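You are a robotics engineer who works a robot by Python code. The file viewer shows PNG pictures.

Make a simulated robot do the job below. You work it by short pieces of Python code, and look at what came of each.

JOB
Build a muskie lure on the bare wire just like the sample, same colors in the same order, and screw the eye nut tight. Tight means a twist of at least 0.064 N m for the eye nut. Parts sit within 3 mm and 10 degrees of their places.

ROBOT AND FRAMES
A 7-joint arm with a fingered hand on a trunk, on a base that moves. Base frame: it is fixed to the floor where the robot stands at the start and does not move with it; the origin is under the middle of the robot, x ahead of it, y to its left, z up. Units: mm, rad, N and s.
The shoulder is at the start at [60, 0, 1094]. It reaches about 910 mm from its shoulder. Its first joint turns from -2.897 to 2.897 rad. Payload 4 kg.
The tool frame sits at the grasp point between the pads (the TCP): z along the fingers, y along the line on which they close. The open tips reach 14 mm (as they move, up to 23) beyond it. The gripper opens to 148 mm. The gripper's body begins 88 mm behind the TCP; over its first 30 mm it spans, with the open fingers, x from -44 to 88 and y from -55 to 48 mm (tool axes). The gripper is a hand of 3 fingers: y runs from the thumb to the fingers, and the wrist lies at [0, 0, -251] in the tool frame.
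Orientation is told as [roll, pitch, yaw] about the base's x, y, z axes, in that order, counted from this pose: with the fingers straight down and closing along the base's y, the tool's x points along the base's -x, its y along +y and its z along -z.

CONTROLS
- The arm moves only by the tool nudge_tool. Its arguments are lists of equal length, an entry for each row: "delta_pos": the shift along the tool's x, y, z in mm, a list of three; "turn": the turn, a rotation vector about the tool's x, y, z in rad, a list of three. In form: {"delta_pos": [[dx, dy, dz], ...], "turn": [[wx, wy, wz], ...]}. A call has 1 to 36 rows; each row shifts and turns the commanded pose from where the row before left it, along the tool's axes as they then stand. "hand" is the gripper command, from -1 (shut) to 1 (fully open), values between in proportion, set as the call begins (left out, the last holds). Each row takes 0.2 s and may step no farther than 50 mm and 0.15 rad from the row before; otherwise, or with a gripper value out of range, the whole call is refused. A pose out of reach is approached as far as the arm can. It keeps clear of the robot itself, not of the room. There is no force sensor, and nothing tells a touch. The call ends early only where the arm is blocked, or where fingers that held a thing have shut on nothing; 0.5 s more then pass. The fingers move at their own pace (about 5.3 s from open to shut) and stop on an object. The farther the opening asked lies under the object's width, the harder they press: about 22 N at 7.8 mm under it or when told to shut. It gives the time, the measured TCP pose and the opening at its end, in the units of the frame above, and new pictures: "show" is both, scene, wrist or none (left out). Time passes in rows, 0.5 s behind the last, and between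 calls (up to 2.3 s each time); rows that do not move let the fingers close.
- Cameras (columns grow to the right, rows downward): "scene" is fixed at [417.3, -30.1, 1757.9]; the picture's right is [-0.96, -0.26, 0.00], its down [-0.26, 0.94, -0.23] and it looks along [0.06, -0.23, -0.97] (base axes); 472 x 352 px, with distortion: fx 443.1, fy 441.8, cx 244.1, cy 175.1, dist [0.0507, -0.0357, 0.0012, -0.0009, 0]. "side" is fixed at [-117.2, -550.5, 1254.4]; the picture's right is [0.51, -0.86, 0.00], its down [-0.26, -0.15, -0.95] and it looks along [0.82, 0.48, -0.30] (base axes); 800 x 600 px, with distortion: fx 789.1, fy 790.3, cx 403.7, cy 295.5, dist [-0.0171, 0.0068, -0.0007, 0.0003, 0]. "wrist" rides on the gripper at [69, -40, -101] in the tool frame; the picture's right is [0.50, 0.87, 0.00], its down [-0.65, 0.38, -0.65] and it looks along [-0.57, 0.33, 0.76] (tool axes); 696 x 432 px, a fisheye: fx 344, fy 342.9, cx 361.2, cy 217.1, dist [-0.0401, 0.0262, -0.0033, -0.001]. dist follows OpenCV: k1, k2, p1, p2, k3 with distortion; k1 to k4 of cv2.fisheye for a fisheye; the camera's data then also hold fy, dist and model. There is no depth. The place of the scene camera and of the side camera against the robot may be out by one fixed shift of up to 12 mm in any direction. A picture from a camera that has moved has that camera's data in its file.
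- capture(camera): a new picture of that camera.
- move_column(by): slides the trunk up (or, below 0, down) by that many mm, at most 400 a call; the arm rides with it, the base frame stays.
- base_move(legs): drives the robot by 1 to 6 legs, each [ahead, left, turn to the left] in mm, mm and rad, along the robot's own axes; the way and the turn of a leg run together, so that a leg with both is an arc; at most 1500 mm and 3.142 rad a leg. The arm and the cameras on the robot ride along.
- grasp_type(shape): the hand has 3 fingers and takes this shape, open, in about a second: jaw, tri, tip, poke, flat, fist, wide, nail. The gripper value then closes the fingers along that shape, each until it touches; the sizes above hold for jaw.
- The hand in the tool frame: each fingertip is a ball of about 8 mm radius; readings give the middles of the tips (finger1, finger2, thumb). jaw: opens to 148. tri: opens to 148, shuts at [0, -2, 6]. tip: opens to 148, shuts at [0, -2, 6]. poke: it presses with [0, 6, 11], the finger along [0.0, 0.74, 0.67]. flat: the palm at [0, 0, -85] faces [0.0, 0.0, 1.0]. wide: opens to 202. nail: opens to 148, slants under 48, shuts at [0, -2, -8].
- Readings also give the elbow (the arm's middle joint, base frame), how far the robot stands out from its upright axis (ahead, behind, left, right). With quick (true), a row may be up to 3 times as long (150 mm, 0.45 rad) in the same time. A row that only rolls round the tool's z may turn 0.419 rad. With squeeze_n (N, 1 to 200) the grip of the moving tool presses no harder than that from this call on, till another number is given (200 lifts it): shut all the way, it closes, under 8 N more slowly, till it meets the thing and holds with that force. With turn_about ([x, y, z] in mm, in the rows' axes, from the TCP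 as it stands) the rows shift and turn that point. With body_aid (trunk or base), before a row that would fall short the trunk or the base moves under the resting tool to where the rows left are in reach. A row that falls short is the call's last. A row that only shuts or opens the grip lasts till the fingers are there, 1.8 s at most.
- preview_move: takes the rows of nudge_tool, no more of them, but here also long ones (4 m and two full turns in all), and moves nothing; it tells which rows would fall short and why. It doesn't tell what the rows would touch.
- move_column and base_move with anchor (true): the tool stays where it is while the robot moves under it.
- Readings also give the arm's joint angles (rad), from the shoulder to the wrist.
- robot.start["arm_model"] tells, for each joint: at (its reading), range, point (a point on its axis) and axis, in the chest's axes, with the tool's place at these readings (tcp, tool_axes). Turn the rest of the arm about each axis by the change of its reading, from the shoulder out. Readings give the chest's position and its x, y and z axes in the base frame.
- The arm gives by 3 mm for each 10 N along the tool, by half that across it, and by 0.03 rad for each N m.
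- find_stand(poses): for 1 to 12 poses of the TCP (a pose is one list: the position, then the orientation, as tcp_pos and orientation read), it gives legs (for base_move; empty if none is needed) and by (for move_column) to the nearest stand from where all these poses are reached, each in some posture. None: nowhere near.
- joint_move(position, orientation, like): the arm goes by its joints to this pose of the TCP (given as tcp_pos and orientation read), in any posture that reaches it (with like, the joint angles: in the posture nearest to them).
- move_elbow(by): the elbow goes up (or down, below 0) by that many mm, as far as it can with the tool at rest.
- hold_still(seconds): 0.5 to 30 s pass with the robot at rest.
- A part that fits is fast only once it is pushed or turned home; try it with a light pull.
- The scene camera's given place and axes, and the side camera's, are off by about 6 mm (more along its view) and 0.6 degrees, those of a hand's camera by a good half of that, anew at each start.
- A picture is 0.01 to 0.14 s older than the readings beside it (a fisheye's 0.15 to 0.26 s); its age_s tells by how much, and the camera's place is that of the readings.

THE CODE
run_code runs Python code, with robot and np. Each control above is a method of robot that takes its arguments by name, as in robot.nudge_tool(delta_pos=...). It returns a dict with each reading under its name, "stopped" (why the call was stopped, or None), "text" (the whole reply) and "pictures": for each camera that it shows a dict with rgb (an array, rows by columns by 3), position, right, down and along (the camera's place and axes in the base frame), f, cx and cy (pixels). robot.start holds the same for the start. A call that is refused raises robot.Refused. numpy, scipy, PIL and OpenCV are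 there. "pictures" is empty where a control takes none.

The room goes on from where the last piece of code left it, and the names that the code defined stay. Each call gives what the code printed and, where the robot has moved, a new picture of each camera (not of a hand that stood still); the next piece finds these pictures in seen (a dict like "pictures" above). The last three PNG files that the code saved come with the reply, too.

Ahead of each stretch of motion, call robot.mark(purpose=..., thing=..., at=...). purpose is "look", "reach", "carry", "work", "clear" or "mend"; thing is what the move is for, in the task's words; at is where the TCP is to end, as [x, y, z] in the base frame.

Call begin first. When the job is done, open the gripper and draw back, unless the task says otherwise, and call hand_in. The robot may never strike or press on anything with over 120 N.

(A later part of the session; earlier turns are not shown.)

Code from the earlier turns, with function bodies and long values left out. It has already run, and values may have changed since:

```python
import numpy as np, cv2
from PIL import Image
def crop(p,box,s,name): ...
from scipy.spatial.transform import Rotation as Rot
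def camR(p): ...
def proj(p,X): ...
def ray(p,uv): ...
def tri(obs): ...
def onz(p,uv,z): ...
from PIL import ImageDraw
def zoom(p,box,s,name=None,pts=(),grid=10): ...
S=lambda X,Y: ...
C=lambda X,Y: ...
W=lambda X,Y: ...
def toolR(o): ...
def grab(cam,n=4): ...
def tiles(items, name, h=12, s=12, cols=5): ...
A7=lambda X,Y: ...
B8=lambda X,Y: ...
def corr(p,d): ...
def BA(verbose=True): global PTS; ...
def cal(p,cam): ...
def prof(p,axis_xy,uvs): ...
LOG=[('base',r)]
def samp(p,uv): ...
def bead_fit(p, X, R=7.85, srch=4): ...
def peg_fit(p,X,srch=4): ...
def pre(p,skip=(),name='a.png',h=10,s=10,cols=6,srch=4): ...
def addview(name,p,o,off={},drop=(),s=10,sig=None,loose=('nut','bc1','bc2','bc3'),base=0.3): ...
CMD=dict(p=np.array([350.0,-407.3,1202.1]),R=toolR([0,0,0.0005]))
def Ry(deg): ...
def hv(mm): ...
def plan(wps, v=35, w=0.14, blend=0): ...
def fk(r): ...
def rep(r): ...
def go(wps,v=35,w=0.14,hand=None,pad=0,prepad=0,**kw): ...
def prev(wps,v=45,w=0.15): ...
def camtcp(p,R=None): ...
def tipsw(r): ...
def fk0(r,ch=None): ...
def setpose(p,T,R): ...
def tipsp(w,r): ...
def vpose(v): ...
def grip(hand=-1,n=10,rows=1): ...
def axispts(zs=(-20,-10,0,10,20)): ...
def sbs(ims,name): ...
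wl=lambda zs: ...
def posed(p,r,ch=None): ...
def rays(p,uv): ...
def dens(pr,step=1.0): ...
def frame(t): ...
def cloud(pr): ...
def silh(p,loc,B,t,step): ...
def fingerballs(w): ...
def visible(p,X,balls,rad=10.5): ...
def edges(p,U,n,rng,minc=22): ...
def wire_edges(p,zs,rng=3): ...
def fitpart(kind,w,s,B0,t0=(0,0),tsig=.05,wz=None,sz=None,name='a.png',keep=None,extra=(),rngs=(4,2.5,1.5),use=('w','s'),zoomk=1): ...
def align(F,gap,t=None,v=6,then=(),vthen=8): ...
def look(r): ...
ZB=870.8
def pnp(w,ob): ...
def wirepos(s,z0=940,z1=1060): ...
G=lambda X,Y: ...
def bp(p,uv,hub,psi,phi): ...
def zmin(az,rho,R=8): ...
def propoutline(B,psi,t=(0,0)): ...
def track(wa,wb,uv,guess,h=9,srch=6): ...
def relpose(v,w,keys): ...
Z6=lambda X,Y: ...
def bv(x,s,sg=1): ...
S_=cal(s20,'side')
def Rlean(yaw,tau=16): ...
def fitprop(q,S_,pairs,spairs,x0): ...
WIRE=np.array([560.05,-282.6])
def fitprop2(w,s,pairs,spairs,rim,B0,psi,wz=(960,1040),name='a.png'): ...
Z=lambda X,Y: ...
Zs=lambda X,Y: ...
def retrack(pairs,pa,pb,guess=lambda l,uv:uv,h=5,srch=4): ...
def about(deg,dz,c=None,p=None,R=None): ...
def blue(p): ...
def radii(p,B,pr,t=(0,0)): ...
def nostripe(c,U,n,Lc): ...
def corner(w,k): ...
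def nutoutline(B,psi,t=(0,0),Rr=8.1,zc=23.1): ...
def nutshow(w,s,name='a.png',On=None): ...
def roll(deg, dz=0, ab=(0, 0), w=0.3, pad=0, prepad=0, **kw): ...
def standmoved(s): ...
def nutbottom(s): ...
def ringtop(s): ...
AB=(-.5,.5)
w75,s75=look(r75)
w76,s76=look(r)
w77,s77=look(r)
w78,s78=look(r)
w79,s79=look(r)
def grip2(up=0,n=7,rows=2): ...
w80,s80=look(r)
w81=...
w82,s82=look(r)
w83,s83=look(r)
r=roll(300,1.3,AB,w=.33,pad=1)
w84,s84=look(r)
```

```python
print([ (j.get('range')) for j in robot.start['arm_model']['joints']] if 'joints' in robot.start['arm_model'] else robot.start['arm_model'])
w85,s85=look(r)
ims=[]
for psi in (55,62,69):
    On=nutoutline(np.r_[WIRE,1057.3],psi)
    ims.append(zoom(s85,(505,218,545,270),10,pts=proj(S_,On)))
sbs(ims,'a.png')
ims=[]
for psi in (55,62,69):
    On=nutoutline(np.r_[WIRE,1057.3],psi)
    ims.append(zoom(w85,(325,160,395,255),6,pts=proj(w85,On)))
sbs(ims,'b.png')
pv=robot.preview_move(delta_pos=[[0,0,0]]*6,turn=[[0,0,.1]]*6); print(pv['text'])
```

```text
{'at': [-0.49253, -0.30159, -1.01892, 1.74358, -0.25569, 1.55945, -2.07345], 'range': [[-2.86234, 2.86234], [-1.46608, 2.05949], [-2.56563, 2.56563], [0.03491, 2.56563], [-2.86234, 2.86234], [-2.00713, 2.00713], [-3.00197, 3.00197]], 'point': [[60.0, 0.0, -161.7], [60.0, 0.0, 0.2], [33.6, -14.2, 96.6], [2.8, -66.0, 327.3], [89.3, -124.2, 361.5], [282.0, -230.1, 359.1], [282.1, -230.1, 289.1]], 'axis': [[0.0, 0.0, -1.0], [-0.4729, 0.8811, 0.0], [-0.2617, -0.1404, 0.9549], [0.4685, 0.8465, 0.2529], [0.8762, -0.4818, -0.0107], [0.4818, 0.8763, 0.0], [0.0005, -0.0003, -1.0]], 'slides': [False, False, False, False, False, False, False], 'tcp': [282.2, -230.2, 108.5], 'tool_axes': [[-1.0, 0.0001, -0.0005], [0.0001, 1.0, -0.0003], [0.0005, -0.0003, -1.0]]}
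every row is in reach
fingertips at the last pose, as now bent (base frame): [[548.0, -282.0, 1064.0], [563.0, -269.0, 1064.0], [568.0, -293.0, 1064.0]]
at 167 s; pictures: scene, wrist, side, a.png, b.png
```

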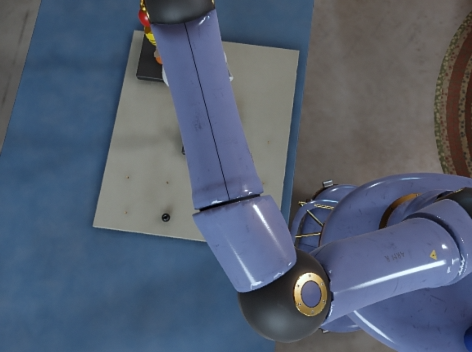

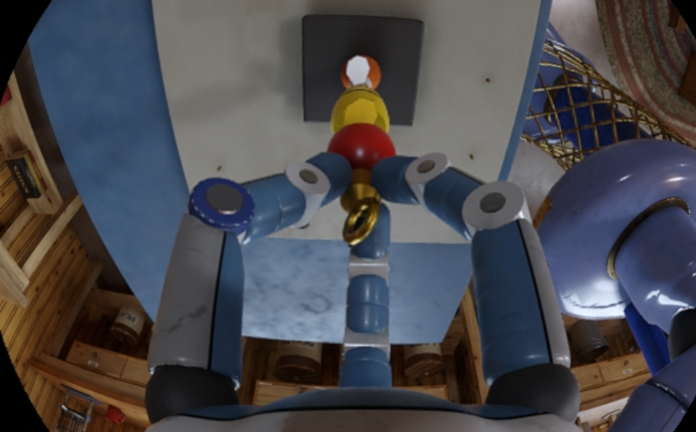

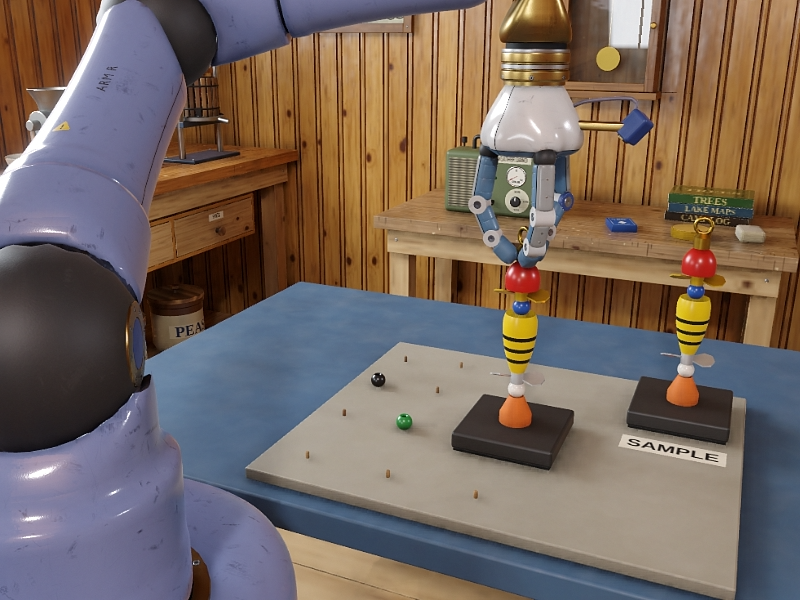

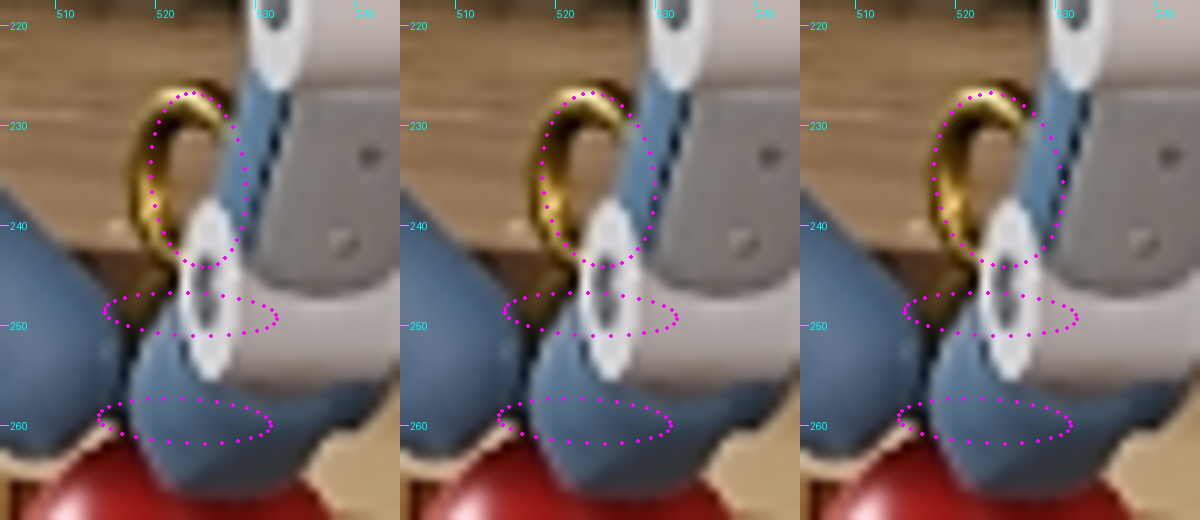

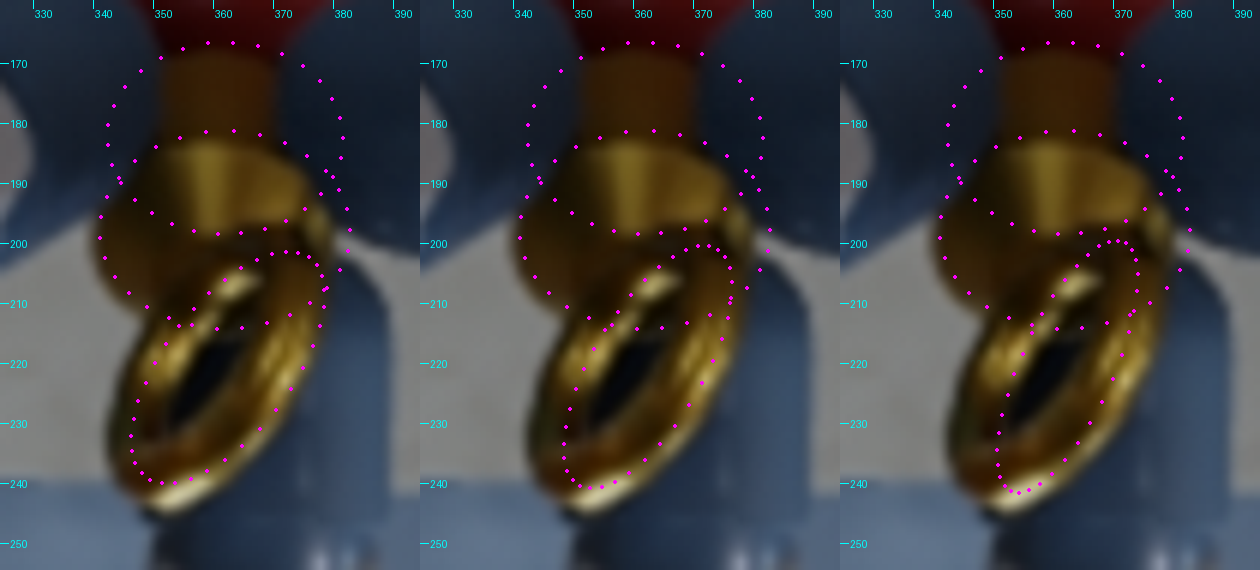

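```python
robot.mark(purpose='work',thing='eye nut',at=[560,-282.5,1071])
r=roll(30,0,AB,w=.1,prepad=2,pad=1,hand=-1,squeeze_n=13)
w86,s86=look(r)
standmoved(s86)
sbs([zoom(w85,(320,145,400,255),6),zoom(w86,(320,145,400,255),6),zoom(s86,(503,215,545,300),8)],'a.png')
ims=[]
for psi in (30,42,54):
    On=nutoutline(np.r_[WIRE,1057.3],psi)
    ims.append(zoom(w86,(325,160,395,255),6,pts=proj(w86,On)))
sbs(ims,'b.png')
```

```text
t 169.4 stopped None | cmd [ 560.1 -282.5 1071.1] tcp [560.1, -281.2, 1070.6] [0.002, 0.002, 0.702] fk [ 560.7 -281.1 1070.5]
  open 10.0 [[7.2, 4.2, 3.7], [-10.9, 9.2, 6.3], [-0.1, -12.7, 5.1]] q [-0.661, 1.147, -1.827, 1.658, 1.117, 1.77, 2.915] elbow [386.8, -16.6, 1243.6] chest [67.7, -175.5, 1095.4]
stand [([-3.8, -6.0], 0.99), ([-6.0, -1.8], 0.8), ([0.6, 0.0], 0.99), ([-6.0, -2.2], 0.91)]
at 169 s; pictures: scene, wrist, side, a.png, b.png
```

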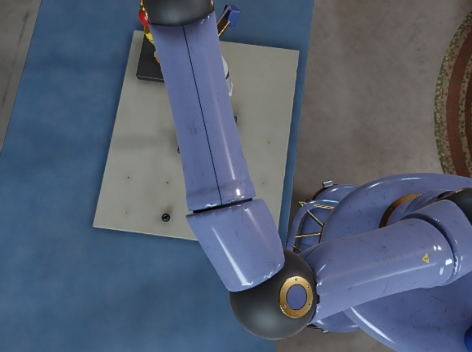

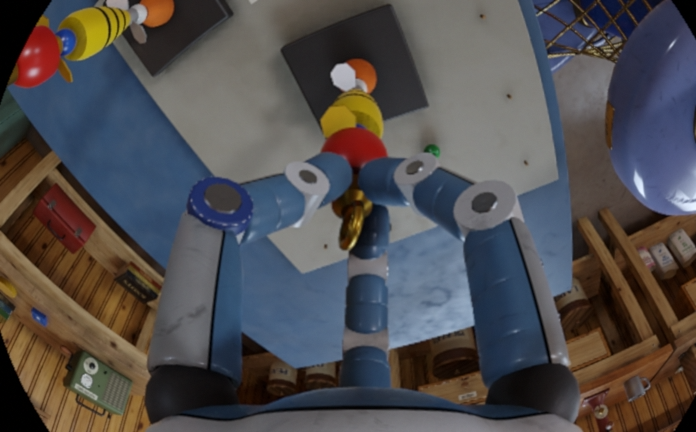

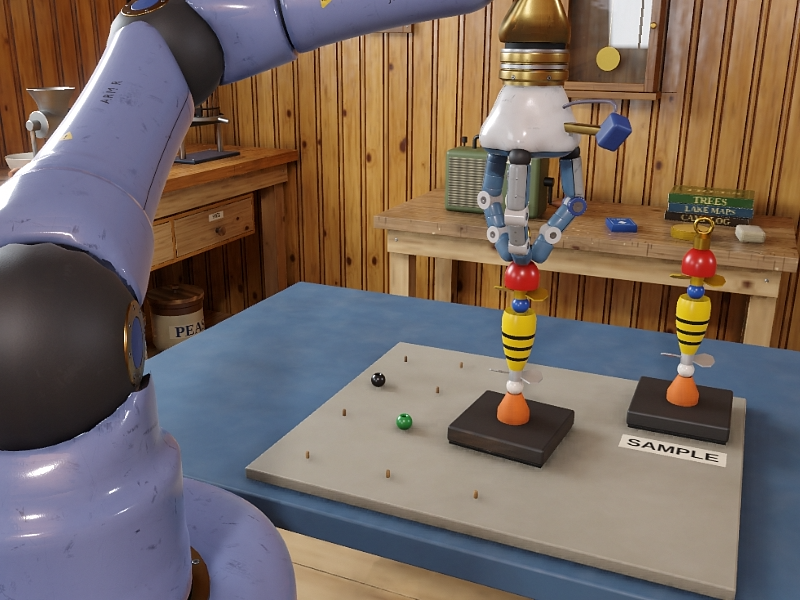

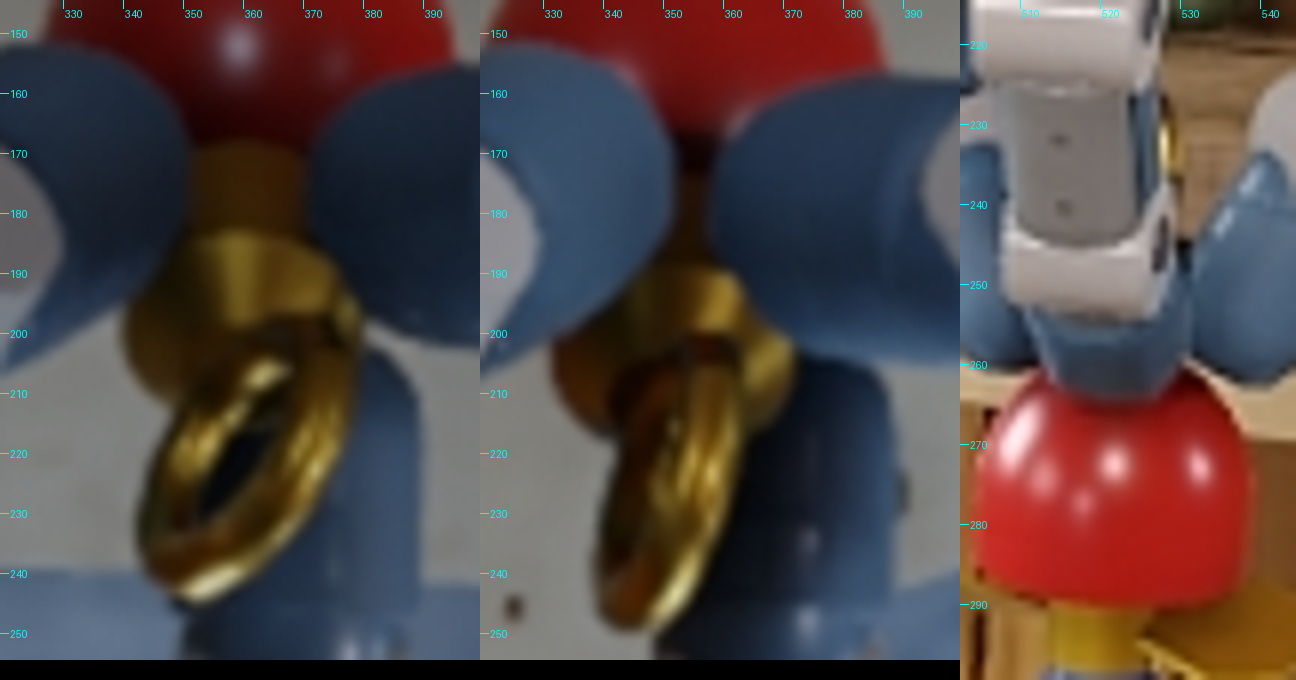

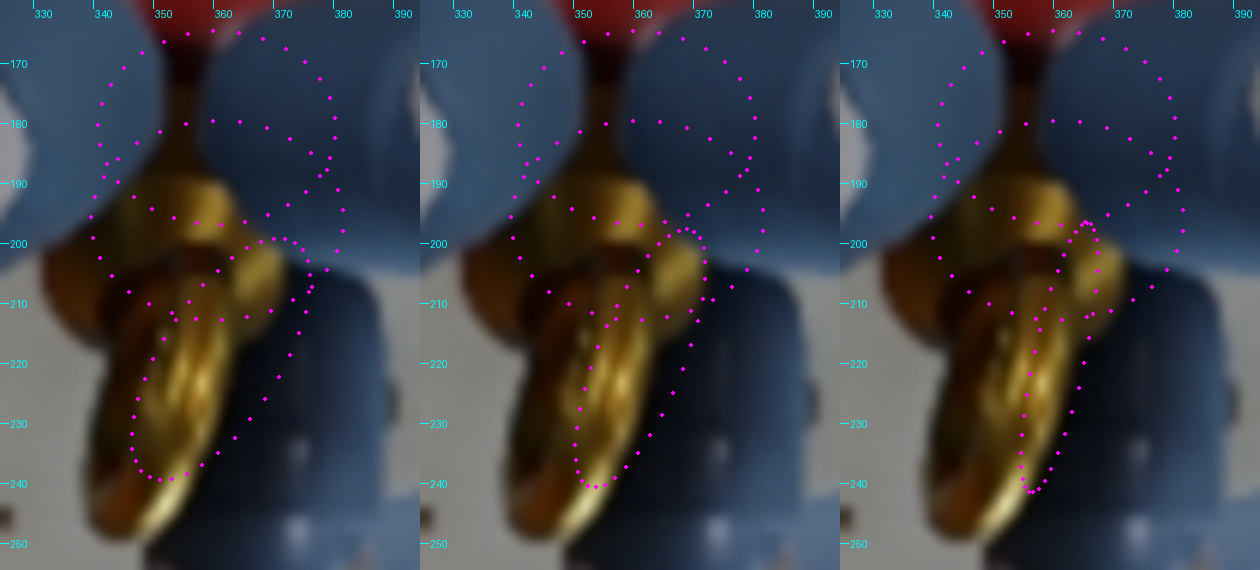

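```python
w87,s87=look(r)
sbs([zoom(s85,(440,360,585,480),4),zoom(s87,(440,360,585,480),4)],'a.png')
zoom(s87,(440,380,585,480),8,'b.png')
zoom(s85,(440,380,585,480),8,'c.png')
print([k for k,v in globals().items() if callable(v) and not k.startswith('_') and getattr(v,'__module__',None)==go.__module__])
```

```text
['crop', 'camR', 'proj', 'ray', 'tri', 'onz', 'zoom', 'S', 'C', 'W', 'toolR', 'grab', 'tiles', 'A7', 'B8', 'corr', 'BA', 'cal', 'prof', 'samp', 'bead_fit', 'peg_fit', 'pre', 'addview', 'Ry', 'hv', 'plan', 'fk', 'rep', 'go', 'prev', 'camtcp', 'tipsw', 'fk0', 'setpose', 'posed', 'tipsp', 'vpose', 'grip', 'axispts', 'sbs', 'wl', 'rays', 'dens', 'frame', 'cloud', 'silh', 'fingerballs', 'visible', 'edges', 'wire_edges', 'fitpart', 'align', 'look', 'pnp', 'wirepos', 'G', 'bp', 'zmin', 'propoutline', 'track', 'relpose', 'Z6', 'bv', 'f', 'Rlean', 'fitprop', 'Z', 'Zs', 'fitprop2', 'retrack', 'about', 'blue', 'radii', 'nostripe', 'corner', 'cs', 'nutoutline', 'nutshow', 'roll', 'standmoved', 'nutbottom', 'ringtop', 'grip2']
at 169 s; pictures: a.png, b.png, c.png
```

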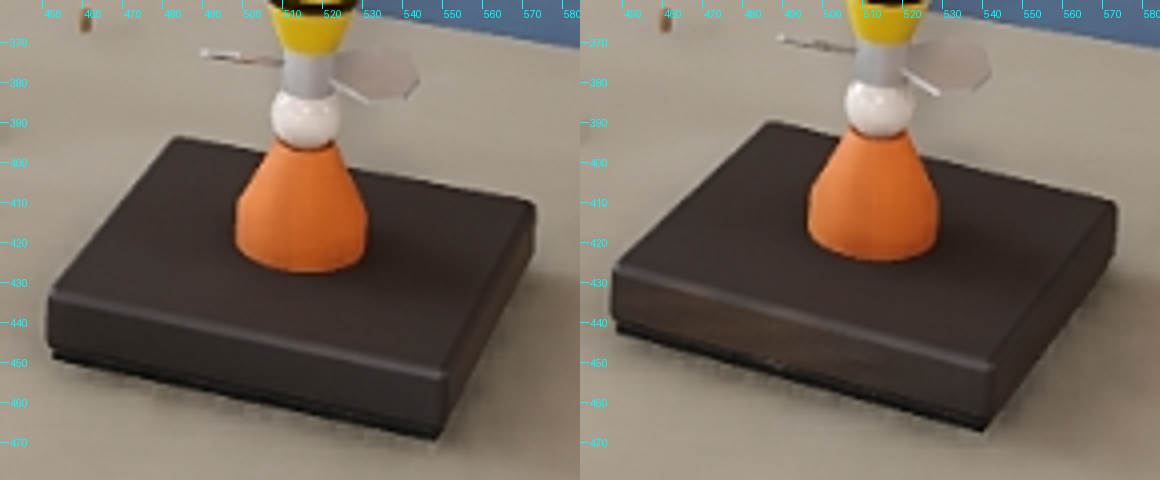

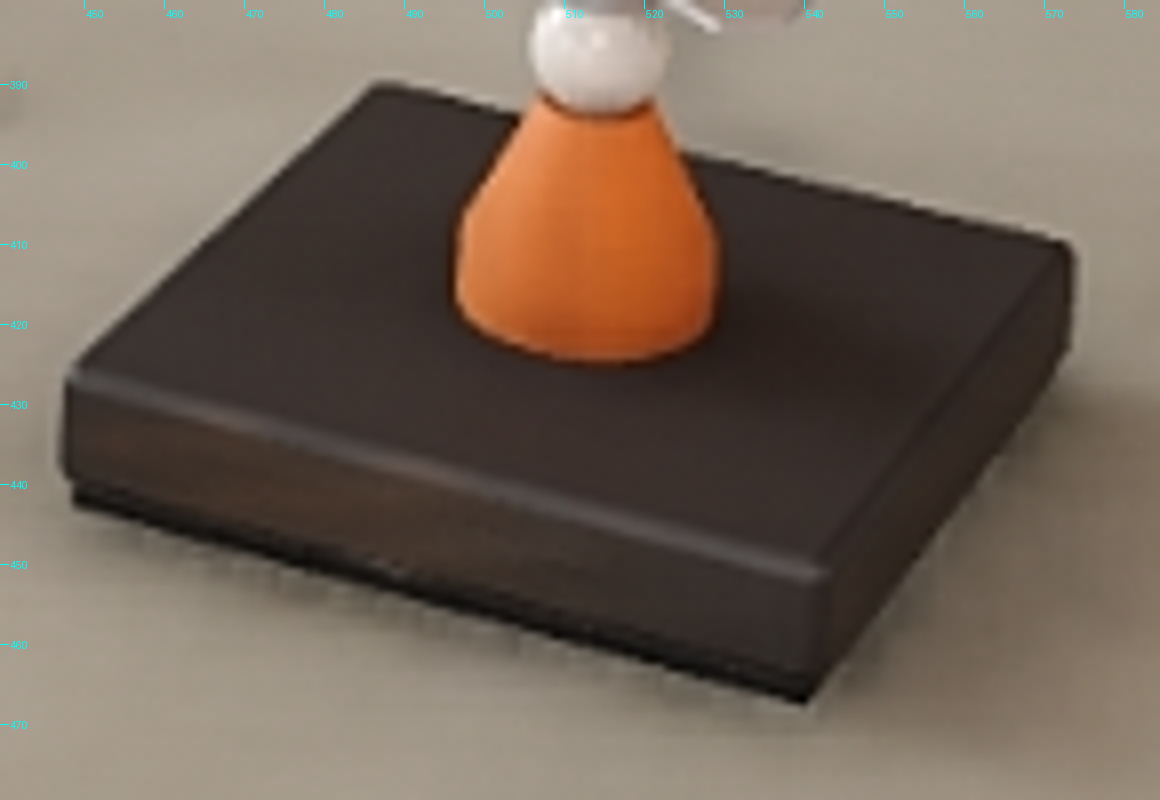

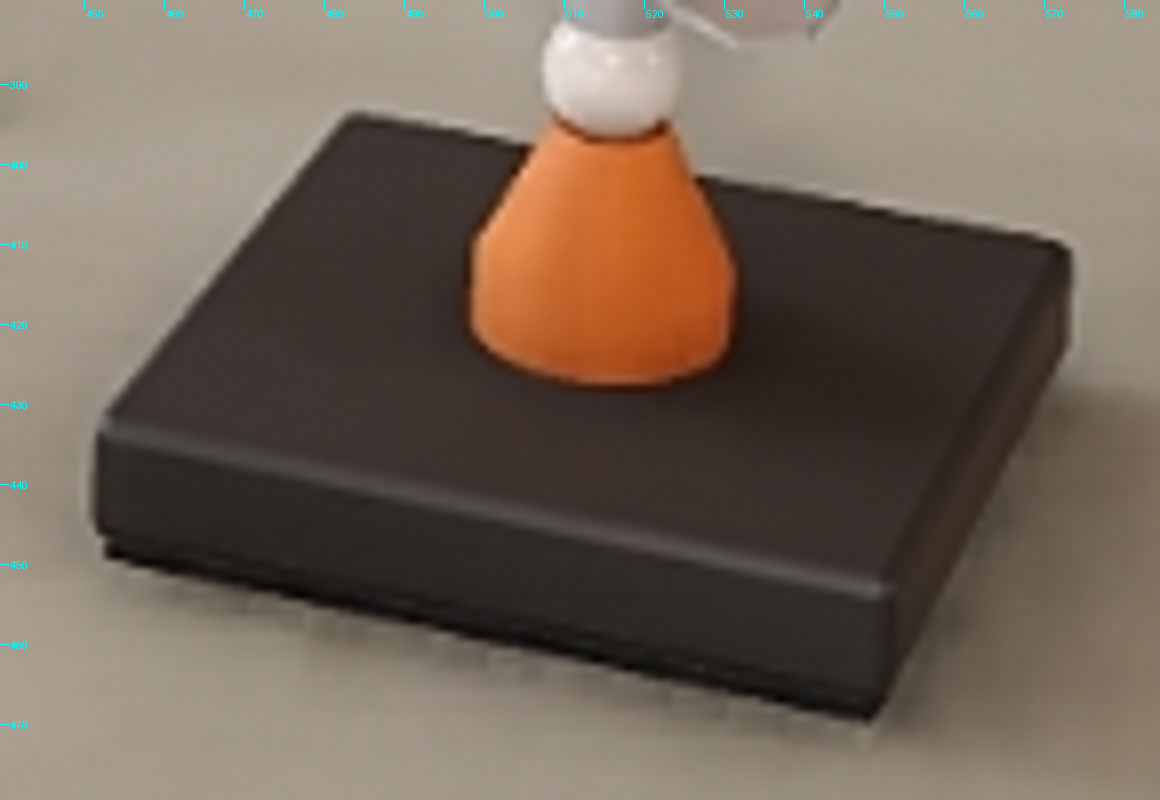

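```python
def px(X,Y): return (440+X/8-.5,380+Y/8-.5)
old=[px(100,428),px(888,592),px(1070,243),px(350,112)]
new=[px(68,376),px(822,578),px(1074,243),px(380,80)]
Po=np.array([onz(S_,u,ZB) for u in old]); Pn=np.array([onz(S_,u,ZB) for u in new])
print(Po.round(1),Pn.round(1))
def rig(Po,Pn):
    a=Po[:,:2]-Po[:,:2].mean(0); b=Pn[:,:2]-Pn[:,:2].mean(0)
    th=np.arctan2((a[:,0]*b[:,1]-a[:,1]*b[:,0]).sum(),(a*b).sum()); R2=np.array([[np.cos(th),-np.sin(th)],[np.sin(th),np.cos(th)]])
    return np.degrees(th),Pn[:,:2].mean(0)-Po[:,:2].mean(0),(b-a@R2.T).round(2)
print(rig(Po,Pn), Po.mean(0))
print('edge dirs old',[round(np.degrees(np.arctan2(*(Po[(i+1)%4]-Po[i])[[1,0]])),1) for i in range(4)])
zoom(s87,(615,360,745,450),8,'a.png')
zoom(w87,(270,0,440,140),6,'b.png')
```

```text
[[ 537.5 -224.9  870.8]
 [ 549.5 -326.4  870.8]
 [ 653.4 -313.7  870.8]
 [ 640.7 -211.9  870.8]] [[ 548.1 -214.8  870.8]
 [ 548.6 -318.2  870.8]
 [ 653.7 -314.2  870.8]
 [ 652.8 -211.   870.8]]
(np.float64(-5.717652567537631), array([5.52133336, 4.67153263]), array([[ 0.36, -0.11],
       [-0.95, -1.36],
       [-0.51,  0.43],
       [ 1.1 ,  1.04]])) [ 595.29789128 -269.22630041  870.8       ]
edge dirs old [np.float64(-83.3), np.float64(6.9), np.float64(97.1), np.float64(-172.8)]
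at 169 s; pictures: a.png, b.png
```

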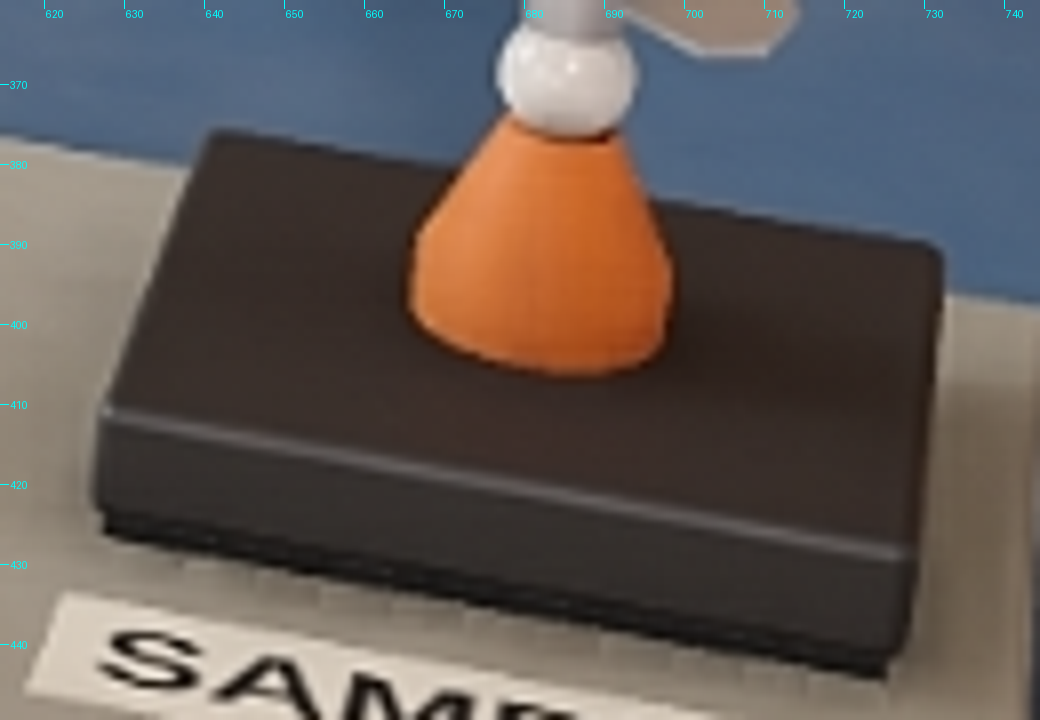

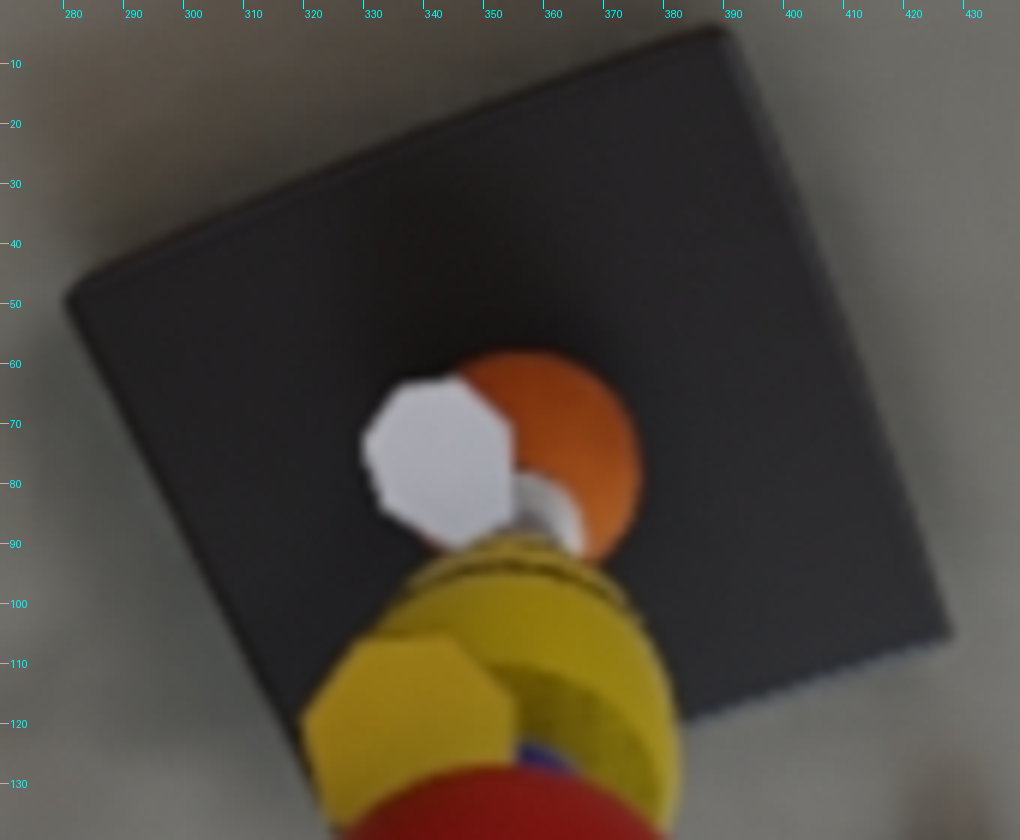

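```python
from scipy.optimize import least_squares
for z in (886,888,889,890):
    Po=np.array([onz(S_,u,z) for u in old]); print(z,Po.mean(0).round(1))
ZS=889.5
Po=np.array([onz(S_,u,ZS) for u in old]); c0=Po.mean(0)
wc=[(270+66/6-.5,298/6-.5),(270+716/6-.5,32/6-.5),(270+950/6-.5,638/6-.5)]
print('wrist corners',np.array([onz(w87,u,ZS) for u in wc]).round(1))
print('side corners',np.array([onz(S_,u,ZS) for u in new]).round(1)); print('old',Po.round(1))
# parts' shift in the side picture
for nm,uv in (('cone',(515,420)),('white',(516,389)),('yellow',(518,350)),('blue',(521,308)),('red',(521,284))):
    u,m=track(s85,s87,uv,np.array(uv)+[-1.5,-2],12 if nm in('white','blue') else 18,5); print(nm,(u-uv).round(1),round(m,2))
for z in (900,935,975,1012,1035):
    print(z,(proj(S_,np.r_[WIRE+[5.2,4.4],z])-proj(S_,np.r_[WIRE,z])).round(1))
# ring fit: maximise goldness along the ring's centre line
def ringfit(w,x0,z=1057.3):
    f=w['f32']; g=(f[...,0]-f[...,2])/(f.sum(-1)+30); g=cv2.GaussianBlur(np.clip(g,0,.18).astype(np.float32),(0,0),.7)
    return g
g=ringfit(w87,None); g0=ringfit(w85,None)
sbs([Image.fromarray((q[160:260,320:400]/.18*255).astype(np.uint8)).resize((560,700),Image.BICUBIC).convert('RGB') for q in (g0,g)],'a.png')
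ims=[]
for psi in (46,52,58):
    On=nutoutline(np.r_[WIRE+[4.5,4.0],1057.3],psi)
    ims.append(zoom(w87,(315,160,385,260),6,pts=proj(w87,On)))
sbs(ims,'b.png')
```

```text
886 [ 567.  -280.3  886. ]
888 [ 563.3 -281.8  888. ]
889 [ 561.5 -282.5  889. ]
890 [ 559.6 -283.2  890. ]
wrist corners [[ 615.5 -323.   889.5]
 [ 520.4 -326.7  889.5]
 [ 515.8 -229.8  889.5]]
side corners [[ 515.7 -231.1  889.5]
 [ 516.2 -329.5  889.5]
 [ 616.1 -325.7  889.5]
 [ 615.2 -227.5  889.5]]
old [[ 505.6 -240.7  889.5]
 [ 517.  -337.2  889.5]
 [ 615.8 -325.2  889.5]
 [ 603.7 -228.4  889.5]]
cone [-1.9 -3. ] 0.99
white [-1.7 -2.8] 0.96
yellow [-1.1 -2.4] 0.97
blue [-0.7 -2. ] 0.97
red [-0.5 -1.8] 0.93
900 [[-2. -3.]]
935 [[-2.1 -2.8]]
975 [[-2.1 -2.5]]
1012 [[-2.2 -2.2]]
1035 [[-2.2 -2.1]]
at 169 s; pictures: a.png, b.png
```

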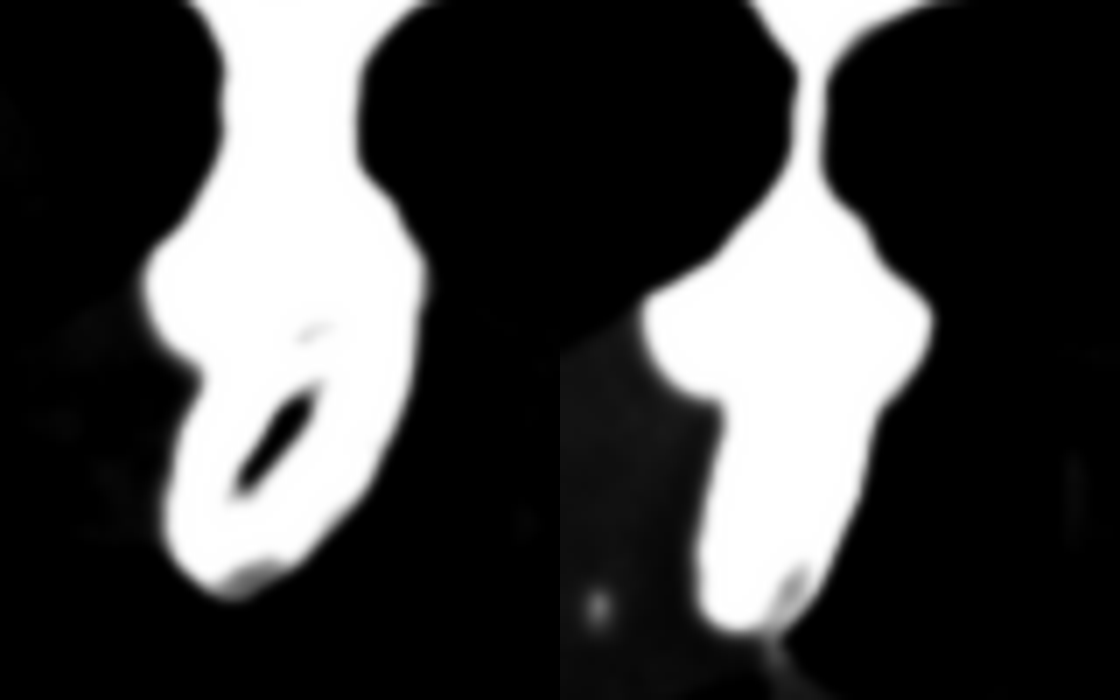

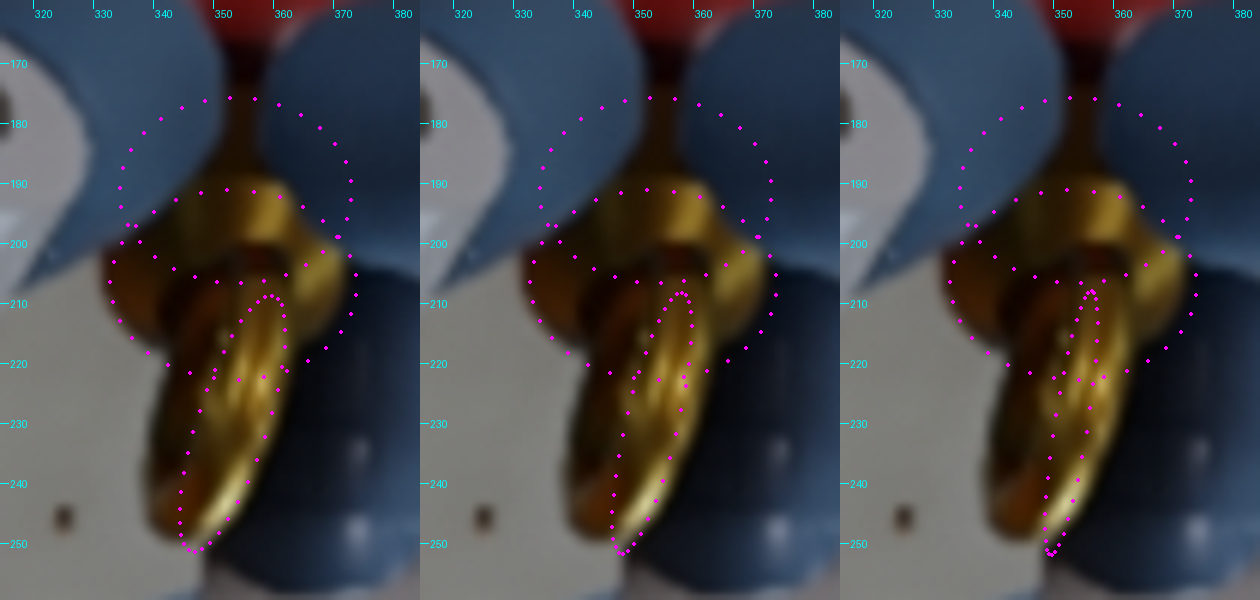

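```python
def unfish(p,uv):
    K=np.array([[p['f'],0,p['cx']],[0,p['fy'],p['cy']],[0,0,1]]); uv=np.asarray(uv,float)
    x=(uv[:,0]-p['cx'])/p['f']; y=(uv[:,1]-p['cy'])/p['fy']; td=np.hypot(x,y); th=td.copy(); d=p['dist']
    for i in range(12): th=td/(1+d[0]*th**2+d[1]*th**4+d[2]*th**6+d[3]*th**8)
    return np.c_[np.sin(th)*x/td,np.sin(th)*y/td,np.cos(th)]
def relmotion(wa,wb,name=None,extra=()):
    ga,gb=[cv2.cvtColor(w['f32'],cv2.COLOR_RGB2GRAY) for w in (wa,wb)]
    def nrm(g):
        l=np.log(g+8); h=l-cv2.GaussianBlur(l,(0,0),6); return np.clip(128+h*200,0,255).astype(np.uint8)
    A,B=nrm(ga),nrm(gb)
    m=np.full(A.shape,255,np.uint8); m[ga<6]=0
    cv2.fillPoly(m,[np.array([(120,432),(140,350),(175,175),(300,140),(310,50),(400,50),(410,140),(460,140),(535,180),(580,350),(600,432)])],0)
    for e in extra: cv2.fillPoly(m,[np.array(e)],0)
    yy,xx=np.mgrid[:432,:696]; m[np.hypot(xx-wa['cx'],yy-wa['cy'])>365]=0
    m=cv2.erode(m,np.ones((15,15),np.uint8))
    p0=cv2.goodFeaturesToTrack(A,400,.02,7,mask=m,blockSize=7)
    p1,st,er=cv2.calcOpticalFlowPyrLK(A,B,p0,None,winSize=(15,15),maxLevel=2,criteria=(3,50,.001))
    k=st[:,0]==1; p0=p0[k,0].astype(float); p1=p1[k,0].astype(float)
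    Rc=camR(wa); o=np.array(wa['position']); d0=unfish(wa,p0)@Rc; d1=unfish(wa,p1)@Rc
    t=(865-o[2])/np.minimum(d0[:,2],-1e-3); X=o+d0*t[:,None]
    col=samp(wa,p0); loc=(X[:,:2]-[560,-282])@np.array([[.992,-.125],[.125,.992]])
    ontab=(loc[:,0]>-175)&(loc[:,0]<380)&(np.abs(loc[:,1])<400)
    dep=np.where(ontab,t,np.minimum((300-o[2])/np.minimum(d0[:,2],-1e-3),1800)); X=d0*dep[:,None]
    def res(x):
        Y=Rot.from_rotvec(-x[:3]*1e-3).apply(X-x[3:]); Y/=np.linalg.norm(Y,axis=1)[:,None]; return ((Y-d1)*344).ravel()
    s=least_squares(res,np.zeros(6),loss='cauchy',f_scale=.12); e=np.linalg.norm(s.fun.reshape(-1,3),axis=1)
    cov=np.linalg.inv(s.jac.T@s.jac)*np.median(e)**2
    print('rot mrad',s.x[:3].round(2),'cam shift',s.x[3:].round(2),'sd',np.sqrt(np.diag(cov)).round(2),'n',len(e),'med',np.median(e).round(3))
    if name:
        im=Image.fromarray(wa['rgb']).resize((1392,864)); dr=ImageDraw.Draw(im)
        for a,b,ee,ot in zip(p0,p1,e,ontab): dr.line([tuple(a*2),tuple(a*2+(b-a)*20)],fill='red' if ee>.4 else ('lime' if ot else 'cyan')); dr.ellipse([*(a*2-1.5),*(a*2+1.5)],fill='white')
        im.save(name)
    return s.x
ROB=[[(535,130),(696,130),(696,340),(535,340)],[(290,0),(440,0),(440,140),(290,140)]]
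relmotion(w75,w78,None,ROB); relmotion(w75,w85,None,ROB); relmotion(w78,w85,'a.png',ROB); relmotion(w84,w85,None,ROB); relmotion(w78,w81,None,ROB)
print('open vs gripped at yaw 10')
R2=[[(610,0),(696,0),(696,80),(610,80)]]
relmotion(w76,w77,None,R2); relmotion(w82,w83,None,R2); relmotion(w76,w79,None,R2); relmotion(w79,w82,None,R2)
```

```text
rot mrad [-3.35 -0.84 -2.73] cam shift [ 0.16 -0.2  -0.68] sd [0.13 0.08 0.05 0.13 0.12 0.13] n 225 med 0.123
rot mrad [-8.83  0.33 -2.46] cam shift [-0.08  0.78 -1.69] sd [0.21 0.09 0.07 0.15 0.2  0.19] n 225 med 0.146
rot mrad [-5.16  1.04  0.21] cam shift [-0.5   0.71 -1.26] sd [0.14 0.08 0.06 0.13 0.12 0.12] n 219 med 0.138
rot mrad [0.   0.01 0.  ] cam shift [ 0.01 -0.01 -0.01] sd [0.01 0.   0.   0.01 0.   0.01] n 232 med 0.01
rot mrad [-6.38 -1.57 -8.44] cam shift [ 3.63 -2.77  0.47] sd [66.67 30.4  32.06 82.27 78.39 61.73] n 217 med 14.55
open vs gripped at yaw 10
rot mrad [-0.01  0.05 -3.85] cam shift [-0.35  0.6   0.03] sd [0.09 0.12 0.07 0.06 0.06 0.08] n 197 med 0.139
rot mrad [ 0.24  0.44 -2.9 ] cam shift [ 0.66  0.81 -0.16] sd [0.1  0.12 0.07 0.06 0.07 0.1 ] n 203 med 0.153
rot mrad [-2.78  2.83 -3.09] cam shift [ 0.4   0.97 -1.65] sd [0.16 0.26 0.11 0.11 0.11 0.17] n 197 med 0.233
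rot mrad [-0.56 -1.07  1.72] cam shift [-0.24  0.33 -0.34] sd [0.06 0.09 0.05 0.04 0.04 0.06] n 190 med 0.105
at 169 s; pictures: a.png
```

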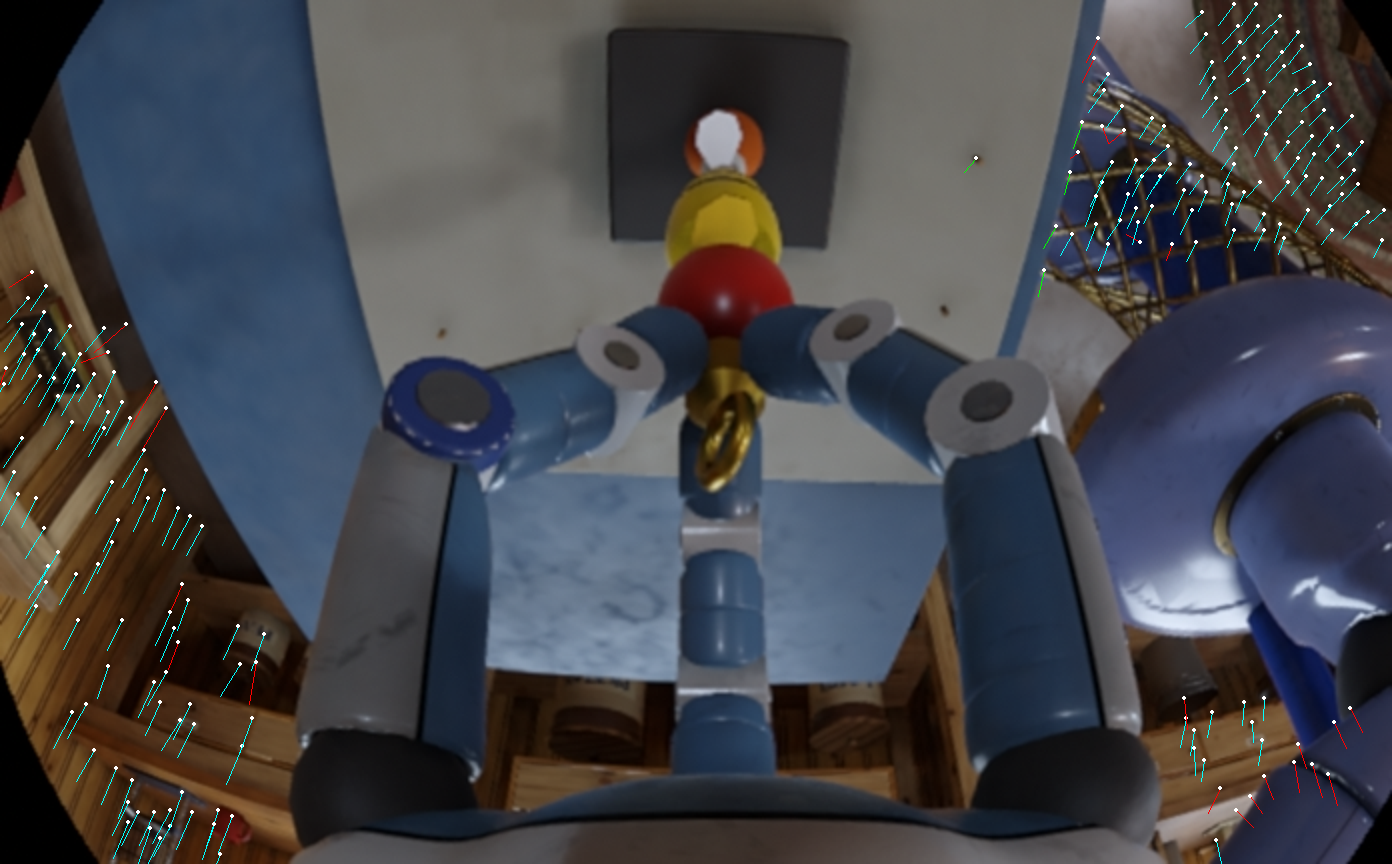

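```python
robot.mark(purpose='mend',thing='eye nut',at=[560,-282.5,1071])
r=grip(hv(32),13)
w88,s88=look(r)
relmotion(w87,w88,None,[[(600,0),(696,0),(696,230),(600,230)],[(270,0),(440,0),(440,140),(270,140)]])
for nm,uv in (('cone',(515,420)),('white',(516,389)),('yellow',(518,350)),('blue',(521,308)),('red',(521,284))):
    u,m=track(s85,s88,uv,np.array(uv)+[-1.5,-2],12 if nm in('white','blue') else 18,5); print(nm,(u-uv).round(1),round(m,2))
nutshow(w88,s88,'a.png')
zoom(s88,(440,380,585,480),8,'b.png')
```

```text
t 170.8 stopped None | cmd [ 560.1 -282.5 1071.1] tcp [561.3, -282.4, 1070.4] [0.002, 0.001, 0.697] fk [ 561.8 -282.4 1070.7]
  open 33.4 [[20.1, 11.7, 6.1], [-21.7, 11.8, 5.3], [0.0, -24.5, 5.6]] q [-0.66, 1.147, -1.827, 1.655, 1.117, 1.768, 2.916] elbow [386.5, -20.1, 1240.6] chest [68.0, -176.0, 1095.4]
rot mrad [ 0.69 -0.31 -3.06] cam shift [ 0.32 -1.87  0.22] sd [0.09 0.06 0.04 0.05 0.06 0.07] n 216 med 0.124
cone [-2.1 -2.6] 0.99
white [-2.3 -2.6] 0.97
yellow [-2.3 -2.2] 0.97
blue [-2.5 -2. ] 0.96
red [-2.5 -1.4] 0.75
at 171 s; pictures: scene, wrist, side, a.png, b.png
```

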